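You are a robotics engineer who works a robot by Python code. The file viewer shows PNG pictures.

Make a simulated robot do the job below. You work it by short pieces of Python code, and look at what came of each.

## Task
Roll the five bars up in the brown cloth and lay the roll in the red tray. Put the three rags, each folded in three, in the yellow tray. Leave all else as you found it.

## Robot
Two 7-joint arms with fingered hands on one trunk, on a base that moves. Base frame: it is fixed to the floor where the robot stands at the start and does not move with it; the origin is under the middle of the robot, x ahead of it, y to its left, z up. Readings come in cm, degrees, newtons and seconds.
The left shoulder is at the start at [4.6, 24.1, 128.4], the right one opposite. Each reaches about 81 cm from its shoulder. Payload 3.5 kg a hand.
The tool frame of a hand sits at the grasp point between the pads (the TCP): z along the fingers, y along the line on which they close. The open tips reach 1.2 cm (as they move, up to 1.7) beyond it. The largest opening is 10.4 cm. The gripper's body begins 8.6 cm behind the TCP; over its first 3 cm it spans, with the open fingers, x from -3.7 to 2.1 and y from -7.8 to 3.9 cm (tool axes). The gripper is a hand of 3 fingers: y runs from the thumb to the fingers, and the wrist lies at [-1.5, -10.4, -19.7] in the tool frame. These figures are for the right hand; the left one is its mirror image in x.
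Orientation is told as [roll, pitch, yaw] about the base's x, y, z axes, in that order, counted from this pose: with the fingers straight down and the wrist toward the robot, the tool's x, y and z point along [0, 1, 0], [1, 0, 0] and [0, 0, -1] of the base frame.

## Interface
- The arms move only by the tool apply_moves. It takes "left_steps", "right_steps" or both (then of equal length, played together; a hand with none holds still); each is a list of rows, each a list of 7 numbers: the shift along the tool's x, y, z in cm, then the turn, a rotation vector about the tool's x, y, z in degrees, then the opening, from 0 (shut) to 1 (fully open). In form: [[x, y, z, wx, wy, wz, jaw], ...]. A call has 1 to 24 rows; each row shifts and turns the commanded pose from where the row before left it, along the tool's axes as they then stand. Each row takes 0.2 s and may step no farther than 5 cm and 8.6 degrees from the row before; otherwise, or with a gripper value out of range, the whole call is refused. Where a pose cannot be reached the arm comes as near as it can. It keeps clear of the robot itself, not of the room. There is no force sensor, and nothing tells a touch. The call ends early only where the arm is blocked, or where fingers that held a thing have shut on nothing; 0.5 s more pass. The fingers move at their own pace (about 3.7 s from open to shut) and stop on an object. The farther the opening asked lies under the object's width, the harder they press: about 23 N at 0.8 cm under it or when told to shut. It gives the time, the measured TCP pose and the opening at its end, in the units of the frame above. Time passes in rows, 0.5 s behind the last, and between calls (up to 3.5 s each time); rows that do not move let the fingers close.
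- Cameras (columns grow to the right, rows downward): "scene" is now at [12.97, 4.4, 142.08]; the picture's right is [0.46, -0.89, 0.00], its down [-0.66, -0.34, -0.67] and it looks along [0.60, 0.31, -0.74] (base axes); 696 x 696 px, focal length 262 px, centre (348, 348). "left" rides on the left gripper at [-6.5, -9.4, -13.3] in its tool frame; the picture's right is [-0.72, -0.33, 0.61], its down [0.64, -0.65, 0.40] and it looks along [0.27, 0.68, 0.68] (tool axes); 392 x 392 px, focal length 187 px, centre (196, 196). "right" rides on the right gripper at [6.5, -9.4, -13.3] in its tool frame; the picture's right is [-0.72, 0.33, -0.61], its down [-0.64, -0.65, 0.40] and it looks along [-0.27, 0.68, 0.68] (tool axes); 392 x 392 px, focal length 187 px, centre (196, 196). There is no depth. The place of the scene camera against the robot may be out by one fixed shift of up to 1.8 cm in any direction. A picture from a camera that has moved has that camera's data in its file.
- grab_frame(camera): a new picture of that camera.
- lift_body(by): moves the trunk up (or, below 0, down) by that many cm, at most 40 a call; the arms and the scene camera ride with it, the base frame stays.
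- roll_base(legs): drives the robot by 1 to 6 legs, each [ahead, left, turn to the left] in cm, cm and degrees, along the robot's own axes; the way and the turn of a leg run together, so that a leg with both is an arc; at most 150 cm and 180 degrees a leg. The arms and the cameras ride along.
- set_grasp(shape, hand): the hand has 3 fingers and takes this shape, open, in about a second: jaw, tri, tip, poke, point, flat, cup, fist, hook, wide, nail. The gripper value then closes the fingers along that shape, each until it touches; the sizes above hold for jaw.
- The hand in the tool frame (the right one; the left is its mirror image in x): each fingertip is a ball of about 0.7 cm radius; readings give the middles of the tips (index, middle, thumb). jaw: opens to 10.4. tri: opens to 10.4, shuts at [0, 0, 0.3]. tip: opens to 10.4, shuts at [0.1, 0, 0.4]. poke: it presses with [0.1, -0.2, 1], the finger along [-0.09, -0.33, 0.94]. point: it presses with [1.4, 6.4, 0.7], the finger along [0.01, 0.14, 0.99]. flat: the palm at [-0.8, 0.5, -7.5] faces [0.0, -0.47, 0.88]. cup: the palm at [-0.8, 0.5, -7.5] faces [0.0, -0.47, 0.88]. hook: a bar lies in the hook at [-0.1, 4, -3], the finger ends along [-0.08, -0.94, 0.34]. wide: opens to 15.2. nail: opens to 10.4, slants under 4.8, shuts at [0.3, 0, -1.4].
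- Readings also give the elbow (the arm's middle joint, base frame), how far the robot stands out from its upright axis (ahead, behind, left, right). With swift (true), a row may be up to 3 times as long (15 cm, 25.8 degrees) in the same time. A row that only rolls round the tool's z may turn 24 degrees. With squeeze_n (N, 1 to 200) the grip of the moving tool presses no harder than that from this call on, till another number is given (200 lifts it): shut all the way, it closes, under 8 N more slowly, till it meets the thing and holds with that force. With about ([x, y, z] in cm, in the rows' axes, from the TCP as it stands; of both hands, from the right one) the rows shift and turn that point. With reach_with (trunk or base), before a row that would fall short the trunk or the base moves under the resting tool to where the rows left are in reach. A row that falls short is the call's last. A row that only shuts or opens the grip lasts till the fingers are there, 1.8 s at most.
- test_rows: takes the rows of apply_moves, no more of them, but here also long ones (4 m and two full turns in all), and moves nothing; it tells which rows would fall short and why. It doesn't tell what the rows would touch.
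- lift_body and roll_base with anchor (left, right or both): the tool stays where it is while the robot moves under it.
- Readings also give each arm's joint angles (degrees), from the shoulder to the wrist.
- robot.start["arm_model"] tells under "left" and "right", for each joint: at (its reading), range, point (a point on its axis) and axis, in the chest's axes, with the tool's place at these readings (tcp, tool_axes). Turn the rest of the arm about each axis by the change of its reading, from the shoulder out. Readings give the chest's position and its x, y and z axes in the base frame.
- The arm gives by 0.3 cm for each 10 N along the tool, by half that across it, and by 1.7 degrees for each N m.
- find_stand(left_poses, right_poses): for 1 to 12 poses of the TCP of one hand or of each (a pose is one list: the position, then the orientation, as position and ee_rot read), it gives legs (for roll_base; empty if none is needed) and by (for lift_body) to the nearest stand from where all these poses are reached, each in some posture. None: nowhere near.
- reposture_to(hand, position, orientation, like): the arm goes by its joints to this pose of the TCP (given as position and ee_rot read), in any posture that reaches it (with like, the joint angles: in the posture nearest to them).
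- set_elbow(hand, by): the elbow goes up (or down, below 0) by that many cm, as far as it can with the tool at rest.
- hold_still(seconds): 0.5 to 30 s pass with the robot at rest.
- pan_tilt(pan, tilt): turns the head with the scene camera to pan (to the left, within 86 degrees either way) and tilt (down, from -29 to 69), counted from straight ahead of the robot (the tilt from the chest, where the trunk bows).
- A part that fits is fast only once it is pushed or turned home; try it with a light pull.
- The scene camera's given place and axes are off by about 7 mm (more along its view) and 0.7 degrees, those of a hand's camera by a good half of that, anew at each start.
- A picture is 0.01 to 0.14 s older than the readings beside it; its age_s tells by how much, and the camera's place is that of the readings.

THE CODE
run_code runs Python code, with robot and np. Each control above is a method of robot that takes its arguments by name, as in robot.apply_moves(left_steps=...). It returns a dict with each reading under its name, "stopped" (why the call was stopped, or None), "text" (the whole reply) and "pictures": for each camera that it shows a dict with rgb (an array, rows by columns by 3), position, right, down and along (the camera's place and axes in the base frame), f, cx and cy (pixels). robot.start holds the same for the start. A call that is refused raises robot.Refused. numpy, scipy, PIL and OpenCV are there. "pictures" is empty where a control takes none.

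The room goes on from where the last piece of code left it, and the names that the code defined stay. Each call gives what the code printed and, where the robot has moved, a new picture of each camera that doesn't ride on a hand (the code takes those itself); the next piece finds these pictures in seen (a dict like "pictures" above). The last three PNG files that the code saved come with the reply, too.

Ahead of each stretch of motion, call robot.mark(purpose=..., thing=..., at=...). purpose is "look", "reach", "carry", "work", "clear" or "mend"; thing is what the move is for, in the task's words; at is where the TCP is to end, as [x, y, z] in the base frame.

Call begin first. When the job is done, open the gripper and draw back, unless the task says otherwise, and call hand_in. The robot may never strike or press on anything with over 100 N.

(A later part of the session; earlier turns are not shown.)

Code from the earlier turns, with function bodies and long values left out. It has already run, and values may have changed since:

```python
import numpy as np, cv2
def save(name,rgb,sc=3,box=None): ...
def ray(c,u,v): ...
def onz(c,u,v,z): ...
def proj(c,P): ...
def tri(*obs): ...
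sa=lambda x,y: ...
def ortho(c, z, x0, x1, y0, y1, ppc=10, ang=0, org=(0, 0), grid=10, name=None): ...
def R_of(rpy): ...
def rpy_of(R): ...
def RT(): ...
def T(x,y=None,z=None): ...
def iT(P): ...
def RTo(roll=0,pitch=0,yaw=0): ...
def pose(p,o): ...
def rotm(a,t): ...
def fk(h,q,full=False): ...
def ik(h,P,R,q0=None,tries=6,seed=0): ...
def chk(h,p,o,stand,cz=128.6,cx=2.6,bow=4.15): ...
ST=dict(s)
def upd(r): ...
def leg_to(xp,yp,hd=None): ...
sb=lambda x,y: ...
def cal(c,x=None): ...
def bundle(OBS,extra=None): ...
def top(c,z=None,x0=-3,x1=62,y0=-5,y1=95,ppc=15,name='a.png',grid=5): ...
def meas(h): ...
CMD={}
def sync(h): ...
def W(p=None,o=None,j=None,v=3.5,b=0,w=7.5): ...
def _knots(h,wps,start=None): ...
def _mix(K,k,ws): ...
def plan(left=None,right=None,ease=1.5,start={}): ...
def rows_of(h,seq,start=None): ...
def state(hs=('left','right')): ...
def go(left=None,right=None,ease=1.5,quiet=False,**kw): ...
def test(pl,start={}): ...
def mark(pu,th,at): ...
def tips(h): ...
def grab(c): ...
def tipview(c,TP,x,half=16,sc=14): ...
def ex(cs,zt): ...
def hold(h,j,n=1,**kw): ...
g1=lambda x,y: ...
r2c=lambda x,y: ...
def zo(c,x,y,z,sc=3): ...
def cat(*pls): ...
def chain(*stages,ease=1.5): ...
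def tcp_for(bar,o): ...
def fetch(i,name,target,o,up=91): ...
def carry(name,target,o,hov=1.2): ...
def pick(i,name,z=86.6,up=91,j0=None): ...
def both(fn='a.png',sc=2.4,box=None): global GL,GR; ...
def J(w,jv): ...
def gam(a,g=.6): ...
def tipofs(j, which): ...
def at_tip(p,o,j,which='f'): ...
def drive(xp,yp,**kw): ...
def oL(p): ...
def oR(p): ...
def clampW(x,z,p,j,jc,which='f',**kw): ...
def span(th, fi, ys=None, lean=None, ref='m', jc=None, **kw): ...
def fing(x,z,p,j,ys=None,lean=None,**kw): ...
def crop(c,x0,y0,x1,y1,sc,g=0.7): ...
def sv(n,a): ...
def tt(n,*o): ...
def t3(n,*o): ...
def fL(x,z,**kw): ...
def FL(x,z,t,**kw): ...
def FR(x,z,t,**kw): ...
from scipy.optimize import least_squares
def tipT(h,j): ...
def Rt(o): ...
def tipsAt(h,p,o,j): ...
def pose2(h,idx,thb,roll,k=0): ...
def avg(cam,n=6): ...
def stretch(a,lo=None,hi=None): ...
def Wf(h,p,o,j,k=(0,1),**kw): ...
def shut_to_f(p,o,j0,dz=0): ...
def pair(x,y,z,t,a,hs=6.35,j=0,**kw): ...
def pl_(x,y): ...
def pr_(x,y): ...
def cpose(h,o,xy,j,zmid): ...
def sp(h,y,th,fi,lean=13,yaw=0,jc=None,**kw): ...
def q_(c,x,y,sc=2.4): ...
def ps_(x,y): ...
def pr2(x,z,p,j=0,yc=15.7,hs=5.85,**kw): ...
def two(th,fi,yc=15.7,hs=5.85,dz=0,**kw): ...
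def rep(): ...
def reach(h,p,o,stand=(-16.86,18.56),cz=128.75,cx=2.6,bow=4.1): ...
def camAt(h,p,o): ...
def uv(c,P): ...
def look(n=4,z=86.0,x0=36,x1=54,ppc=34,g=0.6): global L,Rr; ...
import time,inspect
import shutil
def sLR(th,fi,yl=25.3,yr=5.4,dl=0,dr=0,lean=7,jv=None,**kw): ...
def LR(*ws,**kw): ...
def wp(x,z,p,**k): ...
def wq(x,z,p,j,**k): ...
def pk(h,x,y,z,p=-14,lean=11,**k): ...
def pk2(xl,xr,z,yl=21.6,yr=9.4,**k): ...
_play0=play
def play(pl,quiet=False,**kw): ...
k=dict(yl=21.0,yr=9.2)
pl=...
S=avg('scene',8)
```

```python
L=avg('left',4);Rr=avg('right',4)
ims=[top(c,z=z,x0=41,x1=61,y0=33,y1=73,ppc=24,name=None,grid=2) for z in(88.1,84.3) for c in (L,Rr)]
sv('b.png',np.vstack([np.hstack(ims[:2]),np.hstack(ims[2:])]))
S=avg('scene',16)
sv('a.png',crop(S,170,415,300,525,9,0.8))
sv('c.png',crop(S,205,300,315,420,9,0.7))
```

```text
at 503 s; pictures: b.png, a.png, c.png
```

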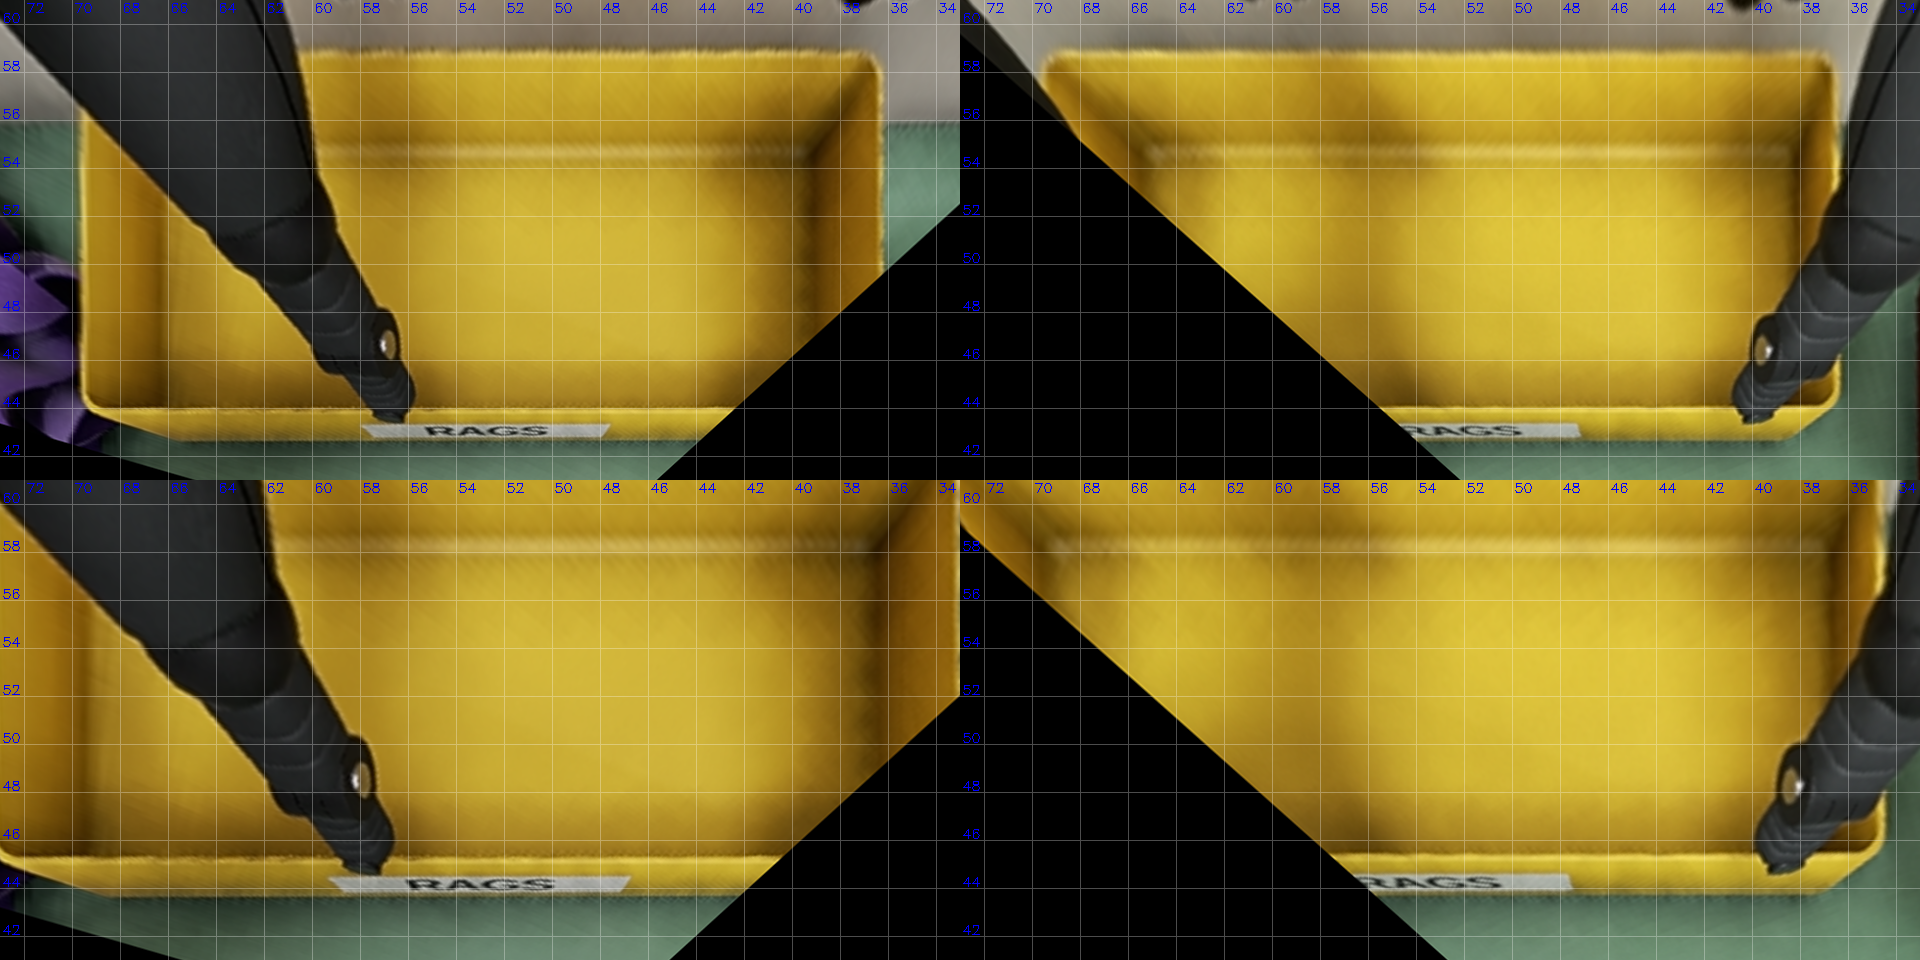

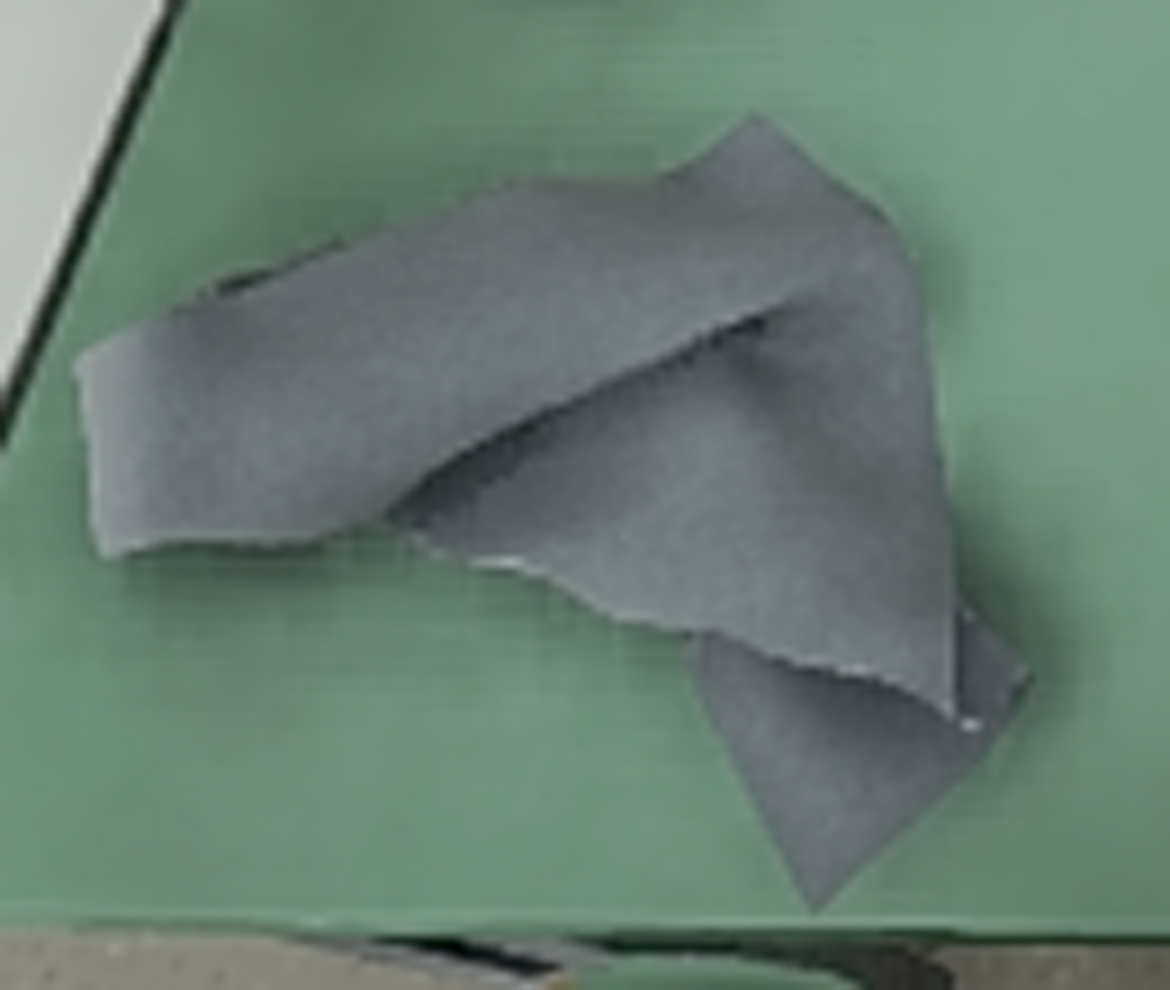

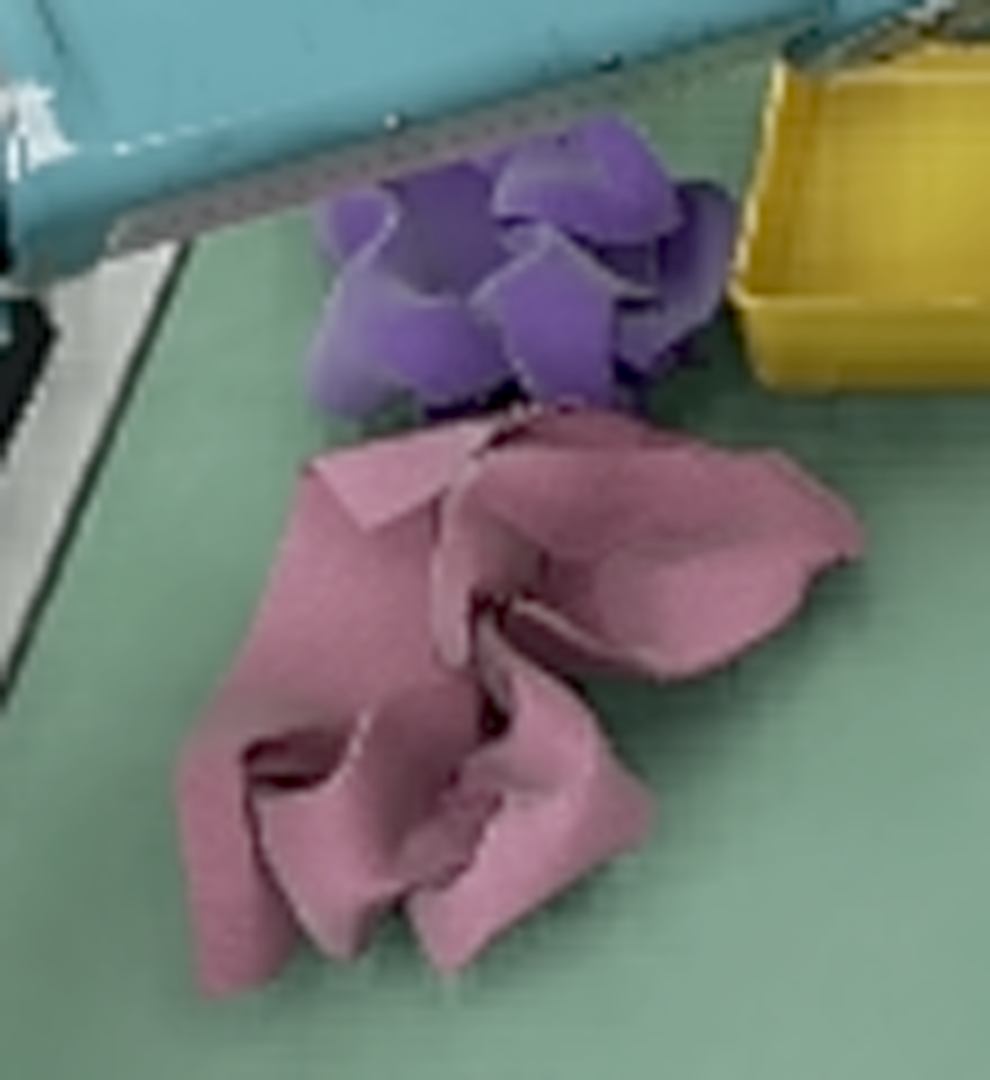

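```python
mark('reach','grey rag: its free corner',[16.4,73.6,89.5])
pl=plan([W([34,64,96],[-6,-4,-5],5,v=4.5,b=6),W([16.4,73.6,90.0],[-2,0,-8],2.6,v=4)],
        [W([40,40,97],[10,-8,5],6,v=4.5,b=4),W([28,40,98],[10,-10,15],4,v=4)])
test(pl)
play(pl)
L=avg('left',5);S=avg('scene',4)
sv('b.png',gam(top(L,z=84.4,x0=-1,x1=25,y0=60,y1=90,ppc=34,name=None,grid=2),0.8))
sv('a.png',crop(L,0,0,392,392,2.6,0.8))
```

```text
17 rows: every row is in reach
left fingertips at the last pose, as now bent (base frame): [[55.3, 76.5, 89.6], [55.3, 78.1, 89.5], [43.7, 75.1, 89.7]]
right fingertips at the last pose, as now bent (base frame): [[74.9, 50.9, 98.6], [76.3, 49.8, 98.4], [65.7, 44.4, 96.8]]
rows 17 clock 507.1 wall 3
  left [16.34 73.59 89.94] [-2.  0. -8.] grip 2.46 dP [-0.06 -0.01 -0.06] dR 0.0 q [  62   65 -105  136    8  -64   88] elb [  0. 102. 120.]
  right [27.97 40.03 97.99] [ 10.  -10.   14.7] grip 4.06 dP [-0.03  0.03 -0.01] dR 0.3 q [  89   50 -114  125   18  -51   96] elb [  9.   7. 126.]
at 507 s; pictures: scene, b.png, a.png
```

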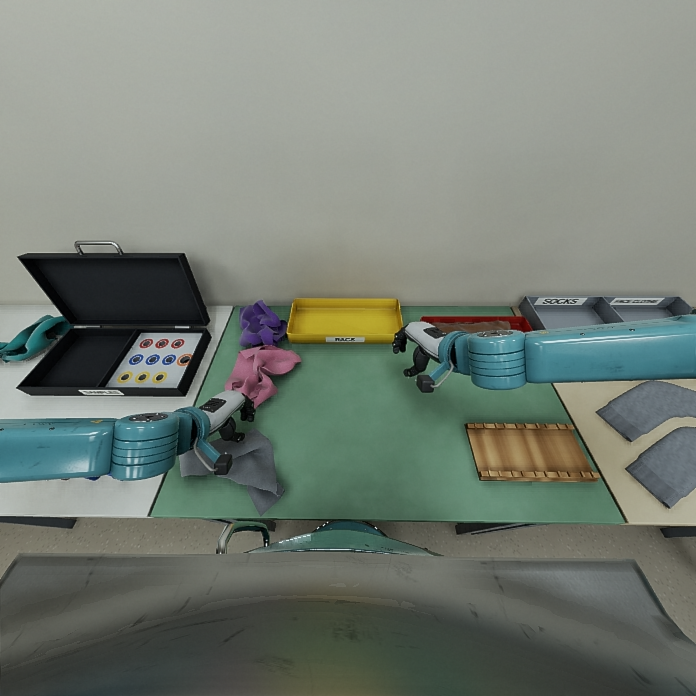

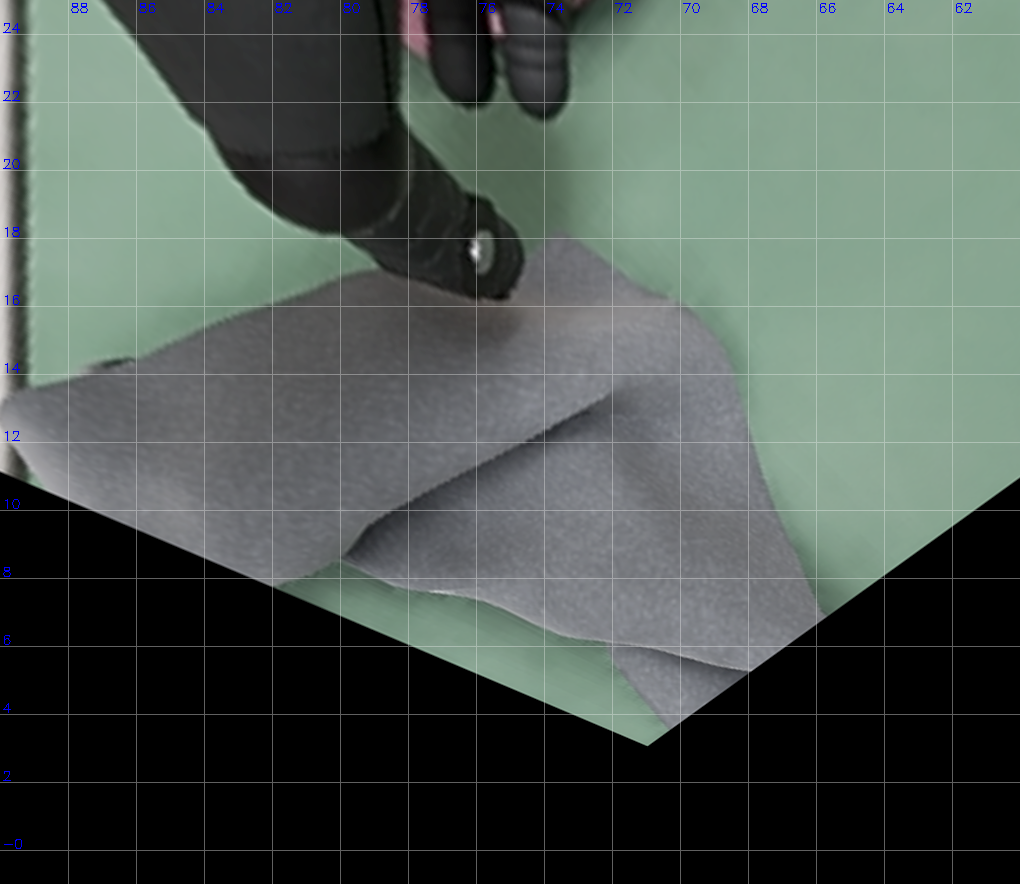

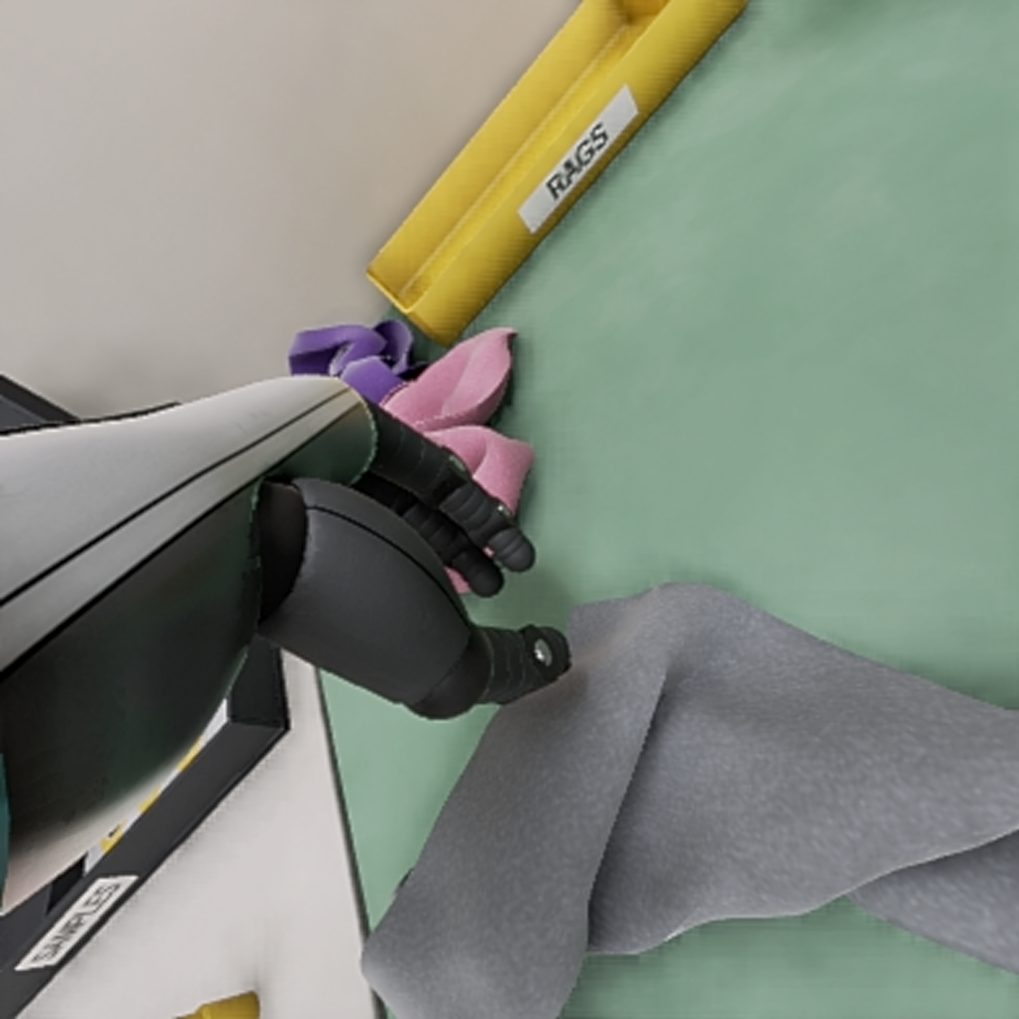

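```python
def tp(h,f,yaw,gap,zt,zf,lean=0,jc=None,jv=None,**kw):
    """f: xy of the middle between the two finger tips; thumb 'gap' behind along yaw; heights zt, zf"""
    r=-lean if h=='left' else lean;d=np.array([np.cos(np.radians(yaw)),np.sin(np.radians(yaw))])
    def g(v):
        t=tipsAt(h,v[:3],[r,v[3],yaw],v[4]);m=(t[0]+t[1])/2
        return np.r_[m[:2]-f,min(t[0,2],t[1,2])-zf,t[2,2]-zt,(m[:2]-t[2,:2])@d-gap]
    v=least_squares(g,np.r_[np.array(f)-d*gap/2,zf+.4,0,gap-1.45]).x
    w=W(v[:3],[r,v[3],yaw],max(v[4],0) if jc is None else jc,**kw)
    if jv: w['jv']=jv
    return w
mark('reach','grey rag: pinch its corner',[16.7,73.6,85.1])
a=tp('left',[18.2,73.6],-4,3.9,84.85,84.75,v=1.3)
u=W(a['p']+[0,0,1.5],a['o'],a['j'],v=2,b=0.8)
go([u,a]);rep()
c1=tp('left',[17.9,73.62],-4,2.6,84.72,84.7,v=0.6,jv=0.3)
c2=tp('left',[17.6,73.64],-4,1.45,84.72,84.7,v=0.6,jv=0.3,jc=0)
play(chain(dict(left=[c1,c2],ease=0.7),dict(n=1,left=0)),squeeze_n=10);rep()
mark('carry','grey rag: lift it by the corner',[17.5,73,90])
try: go([W(c2['p']+[0.3,-0.2,4.0],c2['o'],0,v=1.2)])
except RuntimeError: pass
rep()
L=avg('left',4);Rr=avg('right',4)
sv('a.png',np.hstack([crop(L,120,150,320,350,4.5,0.8),crop(Rr,0,0,200,200,4.5,0.8)]))
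```

```text
rows 5 clock 508.6 wall 2
  left [16.24 73.45 85.35] [-0.3  1.  -4. ] grip 2.34 dP [-0.03 -0.03  0.19] dR 0.3 q [  56   58 -105  129    3  -67   94] elb [  1. 101. 117.]
left tips [[18.07, 72.7, 84.91], [18.14, 74.46, 84.93], [14.23, 73.71, 85.14]] defl [[-0.02, -0.04, 0.03], [0.04, -0.1, 0.0], [0.12, -0.04, -0.1]]
right tips [[30.44, 41.36, 98.21], [30.82, 39.83, 97.96], [25.38, 39.42, 97.17]] defl [[-0.02, 0.01, 0.01], [0.09, -0.06, -0.02], [-0.02, -0.03, 0.03]]
rows 10 clock 511.0 wall 5
  left [16.86 73.47 85.14] [-0.2 -1.  -3.9] grip 0.51 dP [-0.02  0.03  0.07] dR 0.3 q [  55   58 -105  128    0  -66   95] elb [  1. 101. 117.]
left tips [[17.55, 72.81, 84.91], [17.53, 74.52, 85.0], [16.65, 73.55, 84.98]] defl [[-0.01, 0.03, -0.14], [-0.01, -0.11, -0.23], [0.07, 0.53, -0.18]]
right tips [[30.45, 41.37, 98.21], [30.82, 39.84, 97.96], [25.38, 39.43, 97.17]] defl [[-0.02, 0.01, 0.01], [0.09, -0.06, -0.02], [-0.02, -0.03, 0.03]]
STOPPED stopped in row 5 (left hand): the held thing left the tool; the commanded pose is now the measured one
clock: 512.3
left_position: [50.48, 75.97, 88.9]
left_ee_rot: [-0.1, -1.0, 13.4]
left_grip_width: 0.0
left_shape: jaw
left_fingertips: [[-0.61, 0.55, 0.31], [1.05, 0.39, 0.34], [0.0, -0.45, 0.3]]
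left_joint angles: [59.9, 60.4, -104.3, 134.5, 5.4, -70.1, 92.2]
left_elbow: [27.0, 97.9, 118.4]
right_position: [70.72, 47.46, 98.01]
right_ee_rot: [10.0, -10.0, 32.0]
right_grip_width: 4.06
right_shape: jaw
right_fingertips: [[0.58, 2.71, 0.39], [-1.01, 2.64, 0.36], [-0.02, -2.78, 0.37]]
right_joint angles: [89.1, 49.8, -114.1, 125.5, 18.6, -50.6, 95.5]
right_elbow: [62.5, 10.2, 125.7]
left joints a
  left [17.15 73.29 88.9 ] [-0.1 -1.  -3.9] grip 0.0 dP [-0.03  0.05 -0.17] dR 0.3 q [  60   60 -104  134    5  -70   92] elb [  1. 101. 118.]
left tips [[17.66, 72.64, 88.6], [17.62, 74.31, 88.57], [16.71, 73.32, 88.59]] defl [[-0.01, -0.15, -0.07], [-0.05, -0.31, -0.04], [0.0, 0.3, -0.04]]
right tips [[30.46, 41.35, 98.2], [30.84, 39.83, 97.95], [25.4, 39.41, 97.16]] defl [[-0.02, 0.01, 0.01], [0.09, -0.06, -0.02], [-0.02, -0.03, 0.03]]
at 512 s; pictures: scene, a.png
```

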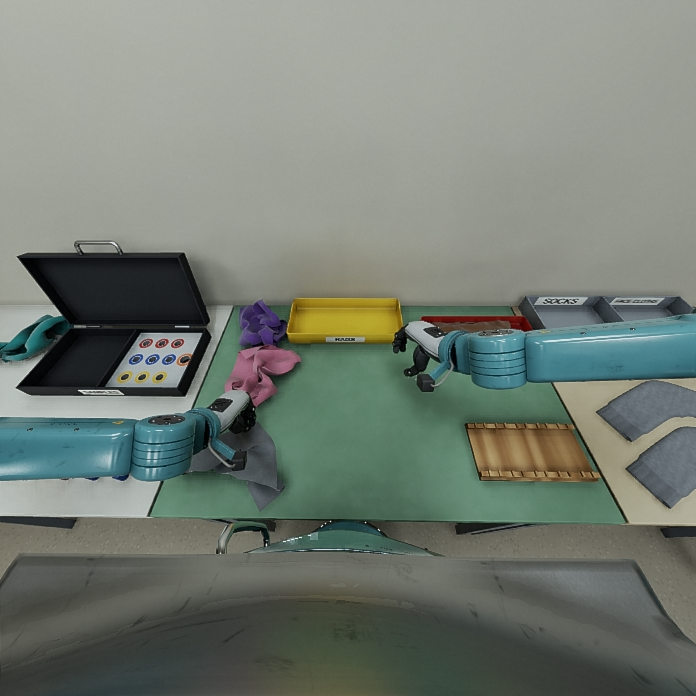

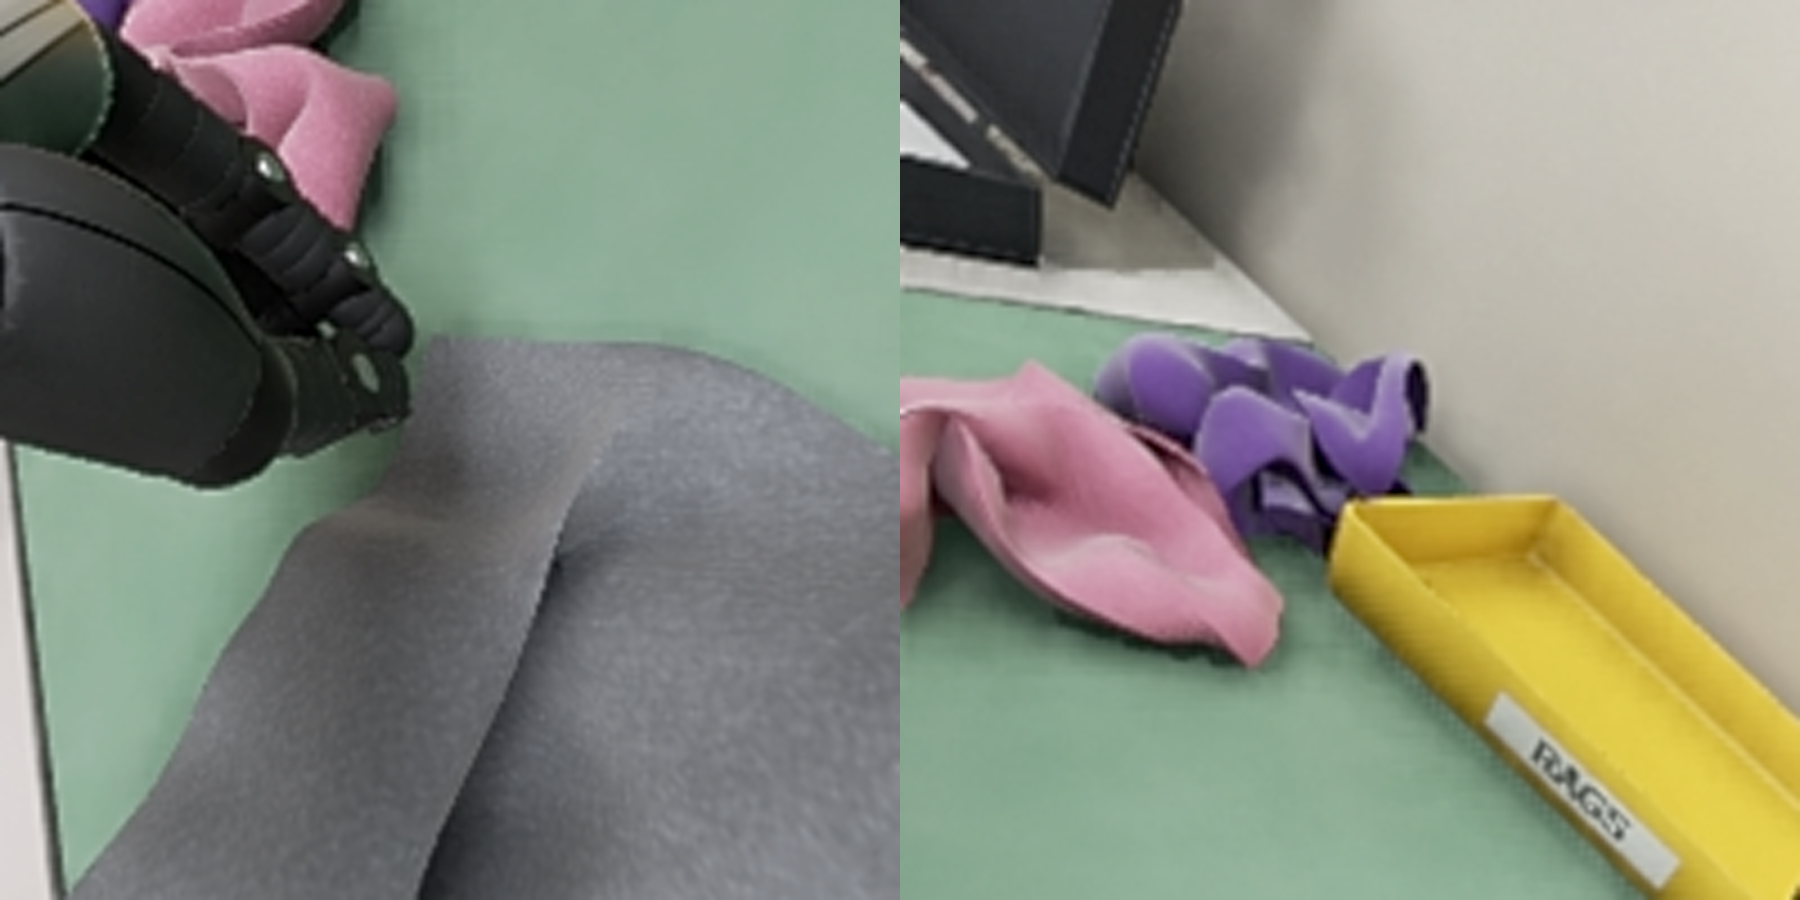

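```python
sv('b.png',gam(top(L,z=84.3,x0=8,x1=26,y0=64,y1=84,ppc=40,name=None,grid=2),0.8))
print(zo(L,120*4.5+435,150*4.5+337,84.3,sc=4.5))
```

```text
[19.7  73.02 84.3 ]
at 512 s; pictures: b.png
```

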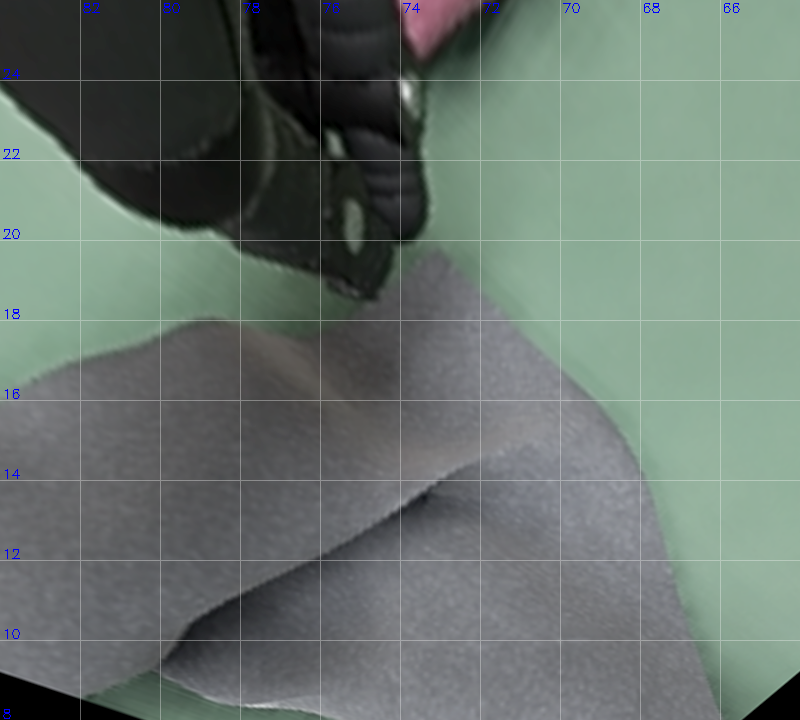

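```python
mark('mend','grey rag: pinch its corner again',[16.5,73.6,85.1])
yw=-14;d=np.array([np.cos(np.radians(yw)),np.sin(np.radians(yw))]);f0=np.array([18.55,73.15])
a=tp('left',f0,yw,4.9,85.0,84.8,v=1.3)
u=W(a['p']+[0,0,2.0],a['o'],a['j'],v=2,b=0.8)
c1=tp('left',f0-d*0.9,yw,3.2,84.85,84.76,v=0.6,jv=0.32)
c2=tp('left',f0-d*1.8,yw,1.45,84.8,84.78,v=0.6,jv=0.32,jc=0)
play(chain(dict(left=[u,a]),dict(left=[c1,c2],ease=0.7),dict(n=1,left=0)),squeeze_n=14);rep()
sv('b.png',crop(avg('left',3),120,150,320,350,4.5,0.8))
mark('carry','grey rag: lift it by the corner',[17,73,90])
try: go([W(c2['p']+[0.6,-0.4,4.5],c2['o'],0,v=1.2)])
except RuntimeError: pass
rep()
L=avg('left',4)
sv('a.png',crop(L,120,150,320,350,4.5,0.8))
```

```text
rows 22 clock 517.0 wall 8
  left [16.05 73.56 85.18] [  0.1  -0.9 -13.8] grip 0.7 dP [-0.01  0.05  0.03] dR 0.3 q [  56   62 -106  129   -1  -58   87] elb [  0. 102. 118.]
left tips [[16.58, 72.93, 84.95], [16.93, 74.48, 85.04], [16.02, 73.66, 85.3]] defl [[0.11, -0.04, -0.14], [0.0, -0.07, -0.23], [0.09, 0.7, -0.46]]
right tips [[30.47, 41.36, 98.2], [30.84, 39.84, 97.95], [25.4, 39.42, 97.16]] defl [[-0.02, 0.01, 0.01], [0.09, -0.06, -0.02], [-0.02, -0.03, 0.03]]
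STOPPED stopped in row 6 (left hand): the held thing left the tool; the commanded pose is now the measured one
clock: 518.3
left_position: [49.99, 75.72, 89.25]
left_ee_rot: [0.1, -0.9, 3.5]
left_grip_width: 0.0
left_shape: jaw
left_fingertips: [[-0.63, 0.49, 0.39], [1.15, 0.21, 0.29], [-0.05, -0.35, 0.3]]
left_joint angles: [62.4, 63.9, -106.4, 135.0, 6.1, -61.1, 83.9]
left_elbow: [25.8, 98.6, 119.7]
right_position: [70.71, 47.46, 98.01]
right_ee_rot: [10.0, -10.0, 32.0]
right_grip_width: 4.06
right_shape: jaw
right_fingertips: [[0.58, 2.71, 0.39], [-1.01, 2.64, 0.36], [-0.02, -2.78, 0.37]]
right_joint angles: [89.1, 49.8, -114.1, 125.5, 18.6, -50.6, 95.5]
right_elbow: [62.5, 10.2, 125.7]
left joints 
  left [16.61 73.19 89.25] [  0.1  -0.9 -13.8] grip 0.0 dP [-0.05  0.08 -0.4 ] dR 0.3 q [  62   64 -106  135    6  -61   84] elb [  0. 102. 120.]
left tips [[16.94, 72.46, 88.87], [17.09, 74.26, 88.97], [16.26, 73.23, 88.94]] defl [[-0.03, -0.21, 0.01], [0.05, -0.49, -0.09], [-0.05, 0.4, -0.04]]
right tips [[30.45, 41.36, 98.2], [30.83, 39.83, 97.95], [25.39, 39.41, 97.16]] defl [[-0.02, 0.01, 0.01], [0.09, -0.06, -0.02], [-0.02, -0.03, 0.03]]
at 518 s; pictures: scene, b.png, a.png
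```

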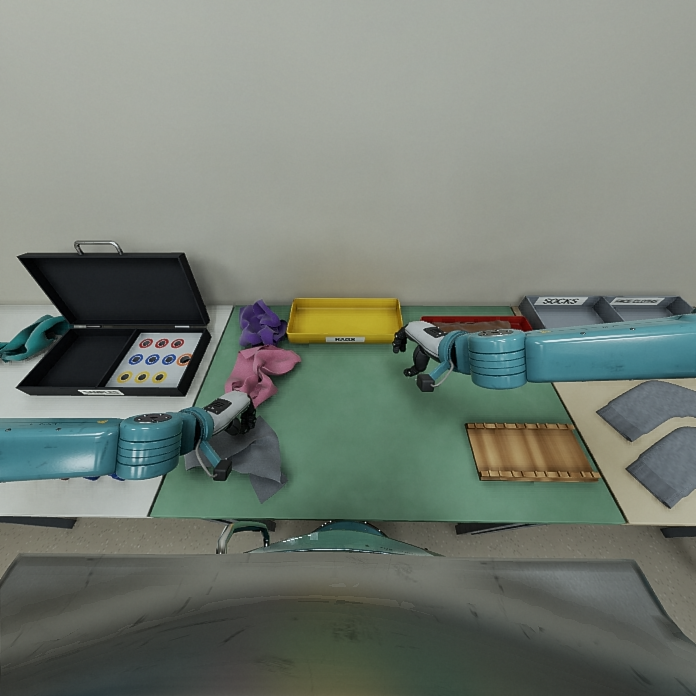

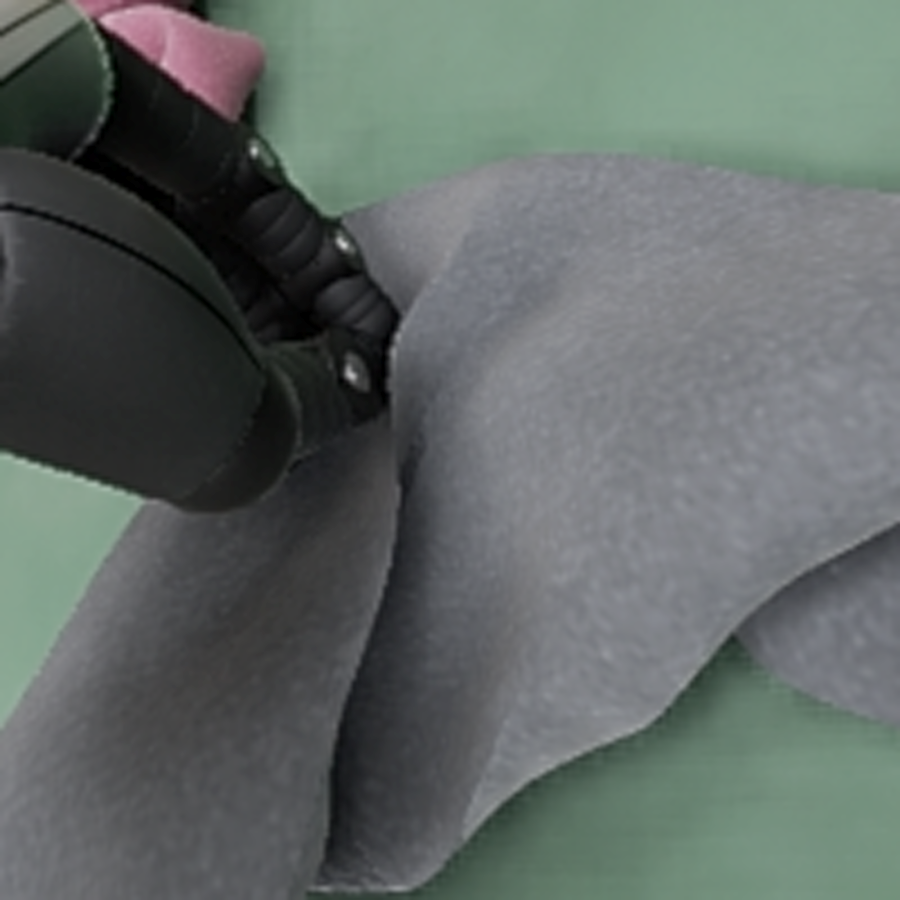

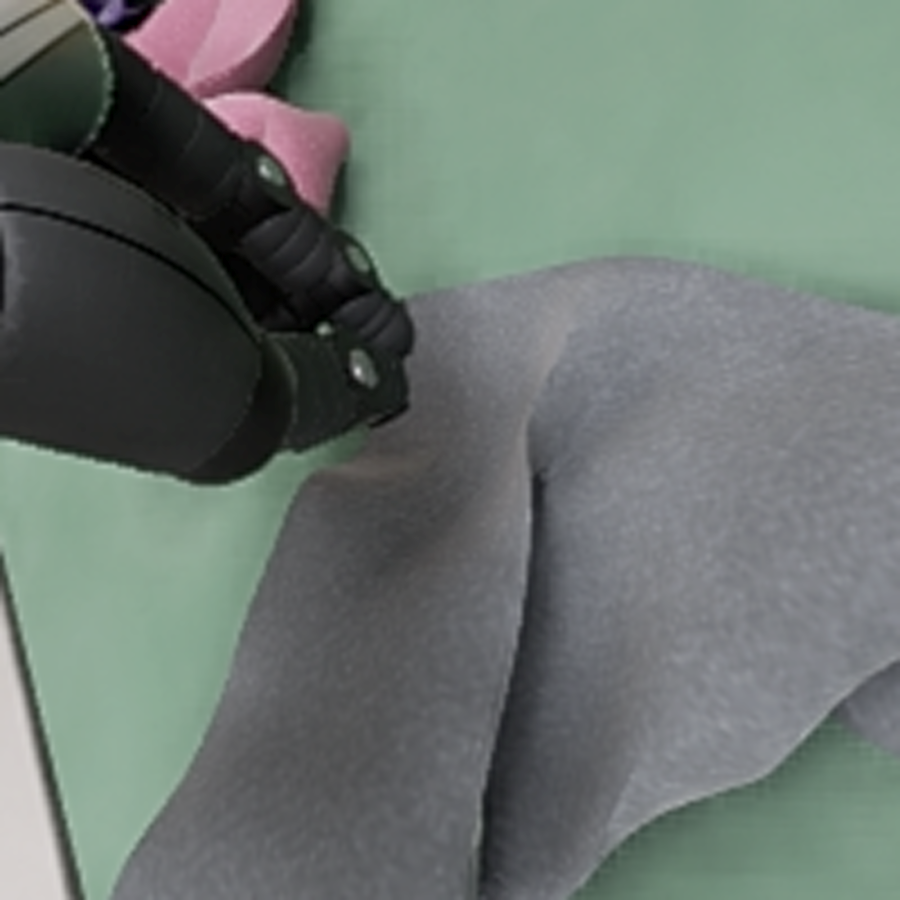

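```python
S=avg('scene',8);L=avg('left',5)
sv('b.png',np.hstack([gam(top(c,z=84.3,x0=0,x1=26,y0=60,y1=90,ppc=30,name=None,grid=2),0.8) for c in (L,S)]))
print(iT(L['position']).round(1),iT(S['position']).round(1))
```

```text
[  5.6  69.2 102.3] [ -3.6  52.3 141.6]
at 518 s; pictures: b.png
```

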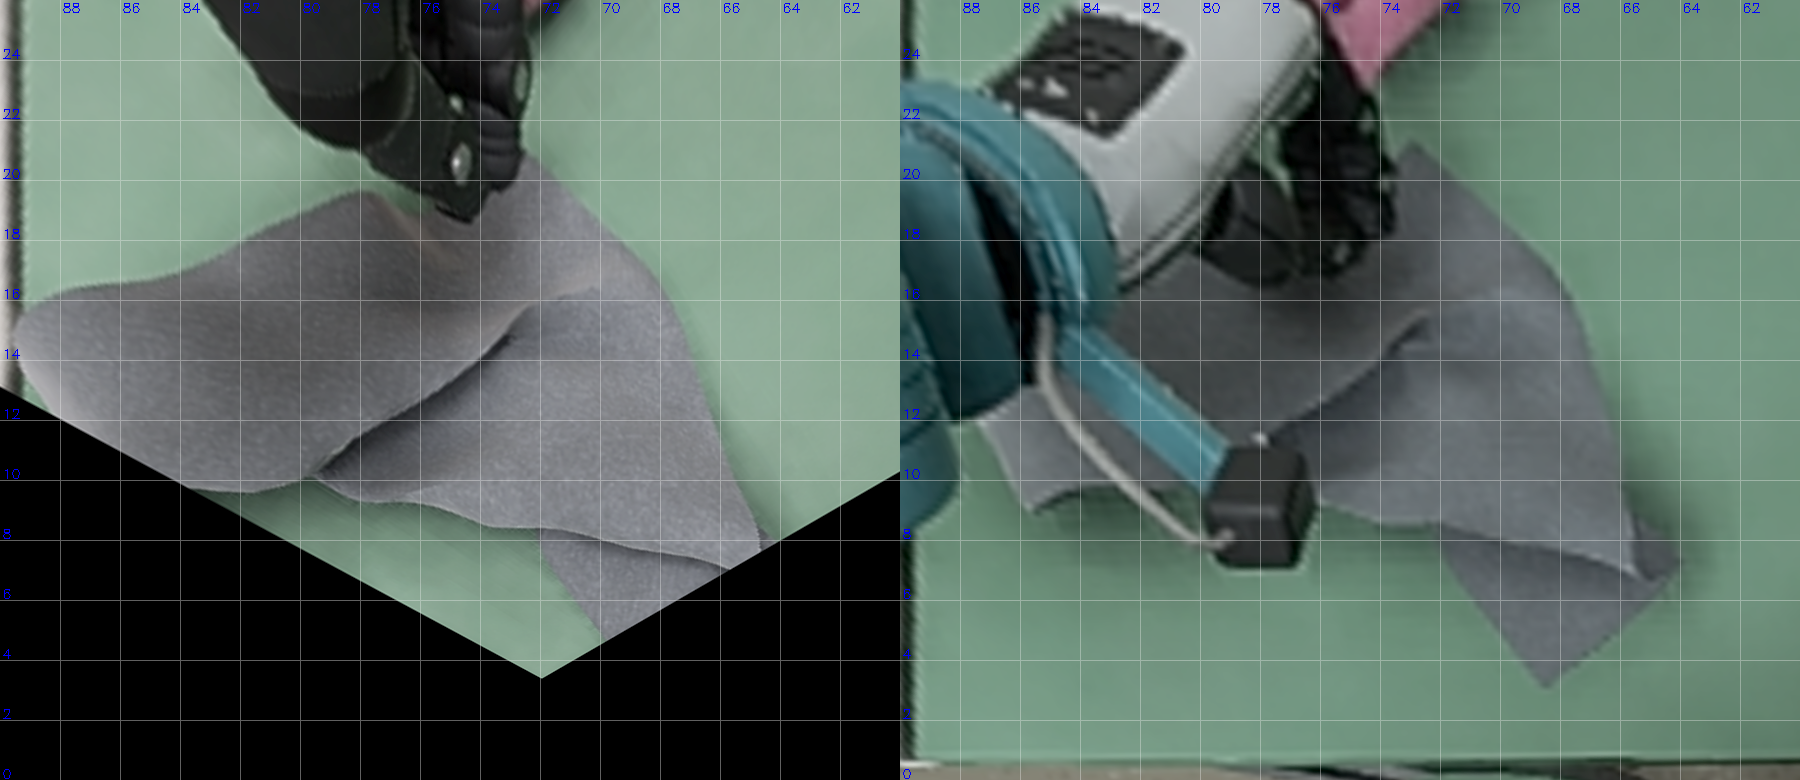

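```python
mark('mend','grey rag: pinch the pleat near its corner',[15.8,73.3,85.3])
yw=-6;d=np.array([np.cos(np.radians(yw)),np.sin(np.radians(yw))]);f0=np.array([19.5,72.8])
a=tp('left',f0,yw,7.6,85.35,84.8,v=1.3)
u=W(a['p']+[0,0,3.2],a['o'],a['j'],v=2,b=0.8)
c1=tp('left',f0-d*1.6,yw,4.4,85.15,84.8,v=0.6,jv=0.45)
c2=tp('left',f0-d*3.0,yw,1.45,85.1,84.95,v=0.6,jv=0.4,jc=0)
play(chain(dict(left=[u,a]),dict(left=[c1,c2],ease=0.7),dict(n=1,left=0)),squeeze_n=14);rep()
sv('b.png',crop(avg('left',3),120,150,320,350,4.5,0.8))
mark('carry','grey rag: lift it',[17,72,91])
try: go([W(c2['p']+[1.0,-0.8,5.5],c2['o'],0,v=1.5)])
except RuntimeError: pass
rep()
L=avg('left',4)
sv('a.png',crop(L,120,150,320,350,4.5,0.8))
```

```text
rows 32 clock 527.5 wall 15
  left [15.82 72.97 85.49] [-0.1  4.5 -6. ] grip 0.94 dP [0.   0.03 0.11] dR 0.2 q [  58   58 -105  129    9  -66   90] elb [  2. 100. 117.]
left tips [[16.84, 72.22, 85.12], [17.0, 73.97, 85.15], [15.28, 72.93, 85.47]] defl [[-0.03, 0.41, -0.1], [0.02, 0.39, -0.13], [-0.09, 0.22, -0.28]]
right tips [[30.45, 41.36, 98.21], [30.83, 39.83, 97.96], [25.39, 39.41, 97.17]] defl [[-0.02, 0.01, 0.01], [0.09, -0.06, -0.02], [-0.02, -0.03, 0.03]]
rows 6 clock 529.1 wall 4
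  left [16.83 72.13 90.95] [-0.1  4.5 -6. ] grip 0.94 dP [ 0.01 -0.01  0.07] dR 0.2 q [  65   59 -102  136   19  -72   86] elb [  3. 101. 119.]
left tips [[17.74, 71.42, 90.48], [18.01, 73.13, 90.61], [16.29, 72.09, 90.93]] defl [[-0.01, 0.31, 0.01], [0.02, 0.39, -0.13], [-0.09, 0.22, -0.28]]
right tips [[30.46, 41.37, 98.2], [30.83, 39.84, 97.95], [25.39, 39.42, 97.16]] defl [[-0.02, 0.01, 0.01], [0.09, -0.06, -0.02], [-0.02, -0.03, 0.03]]
at 529 s; pictures: scene, b.png, a.png
```

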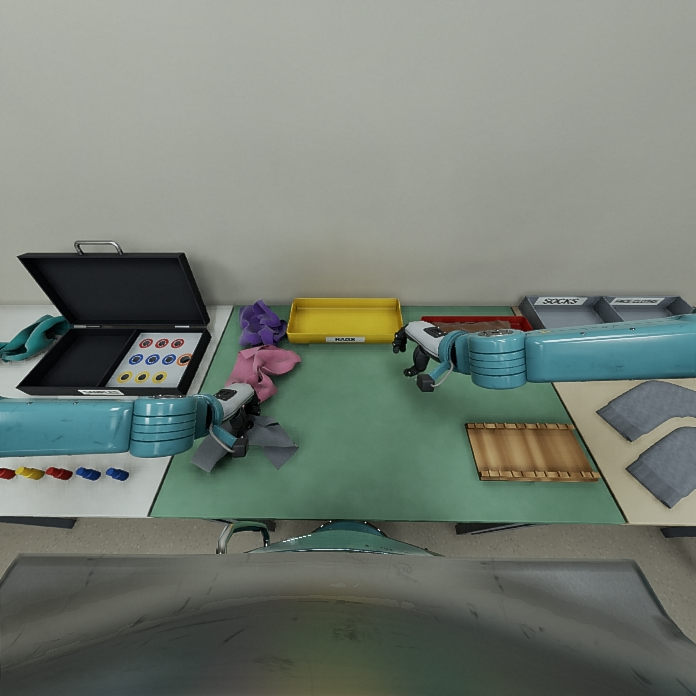

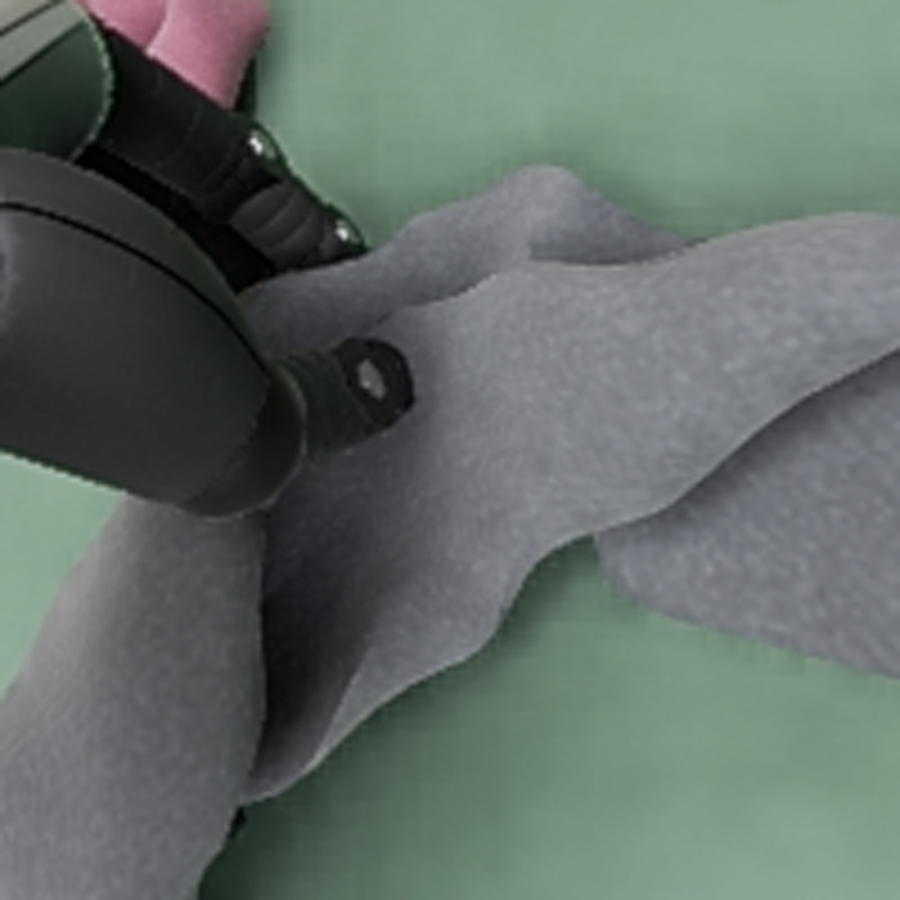

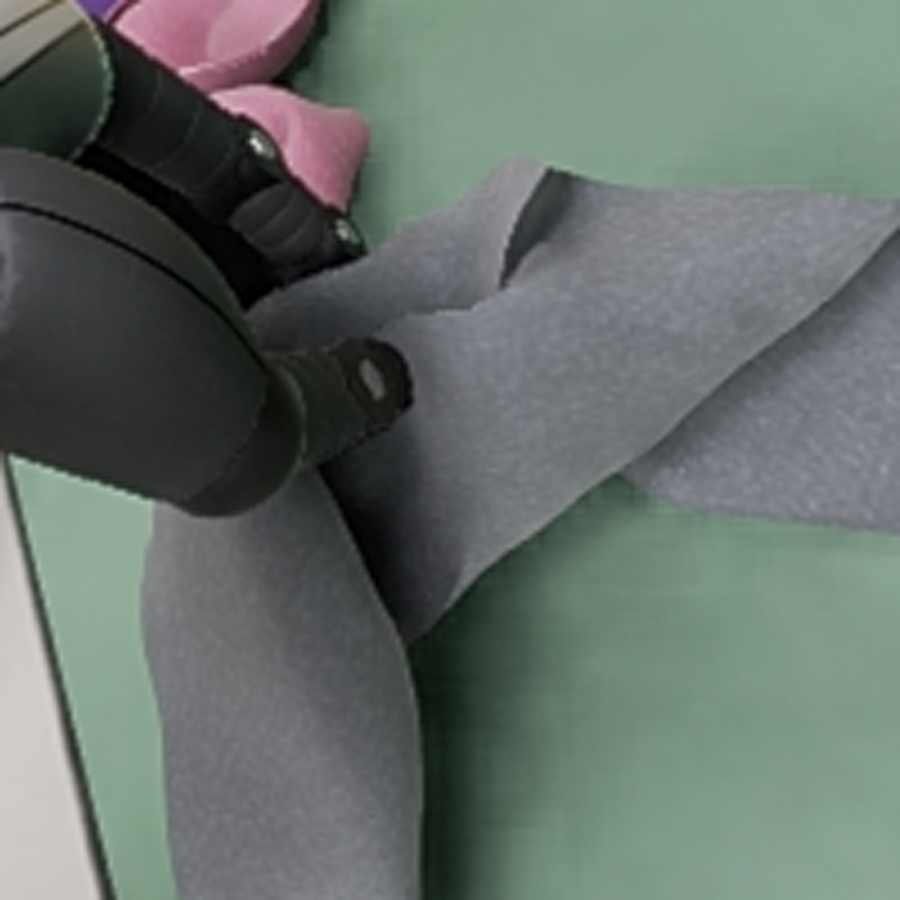

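```python
mark('carry','grey rag: let it hang over the free table',[28,55,112])
pl=plan([W([19,70,101],[-6,-3,-10],0,v=3,b=5),W([28,55,112],[-25,-20,-15],0,v=3)],
        [W([24,38,100],[14,-20,20],4,v=3,b=3),W([19,40,101],[15,-35,28],4,v=3)])
test(pl)
play(pl)
time.sleep(2)
def look3(box=(230,300,470,520),sc=4,g=0.8,n=4):
    global S,L,Rr
    S=avg('scene',n);L=avg('left',n);Rr=avg('right',n)
    sv('b.png',crop(S,*box,sc,g))
    sv('a.png',np.hstack([crop(L,0,0,392,392,2.4,g),crop(Rr,0,0,392,392,2.4,g)]))
    print('cams',iT(L['position']).round(1),iT(Rr['position']).round(1))
look3()
```

```text
12 rows: left hand would fall short: row 5 (row 5: joint 4 at its end (1 is at the shoulder); short by 2.9 cm and 4.0 degrees; another posture of the arm reaches the last pose; with reach_with the robot looks for a place from which the rows are in reach)
left fingertips at the last pose, as now bent (base frame): [[67.3, 61.1, 112.3], [67.6, 62.7, 111.7], [65.9, 61.6, 111.8]]
right fingertips at the last pose, as now bent (base frame): [[63.3, 47.0, 102.4], [64.6, 46.0, 102.0], [60.6, 43.4, 99.2]]
rows 12 clock 530.7 wall 3
  left [19.23 69.68 99.84] [-5.8 -2.2 -9.9] grip 0.94 dP [ -8.77  14.68 -12.16] dR 27.3 q [ 75  63 -96 144  28 -69  83] elb [  2. 102. 123.]
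  right [ 23.44  38.44 100.12] [ 14.1 -21.5  20.5] grip 4.06 dP [ 4.44 -1.56 -0.88] dR 15.7 q [  80   65 -112  136   -6  -42  100] elb [  2.   2. 124.]
OFF TARGET ['left', 'right'] clock: 530.7
left_position: [53.54, 73.15, 99.84]
left_ee_rot: [-5.8, -2.2, 7.4]
left_grip_width: 0.94
left_shape: jaw
left_fingertips: [[-0.61, 1.01, 0.39], [1.12, 1.09, 0.25], [-0.07, -0.42, 0.05]]

Traceback (most recent call last):
  File "code217", line 5, in <module>
    play(pl)
    ~~~~^^^^
  File "code208", line 9, in play
    raise RuntimeError('off target')
RuntimeError: off target
at 531 s; pictures: scene
```

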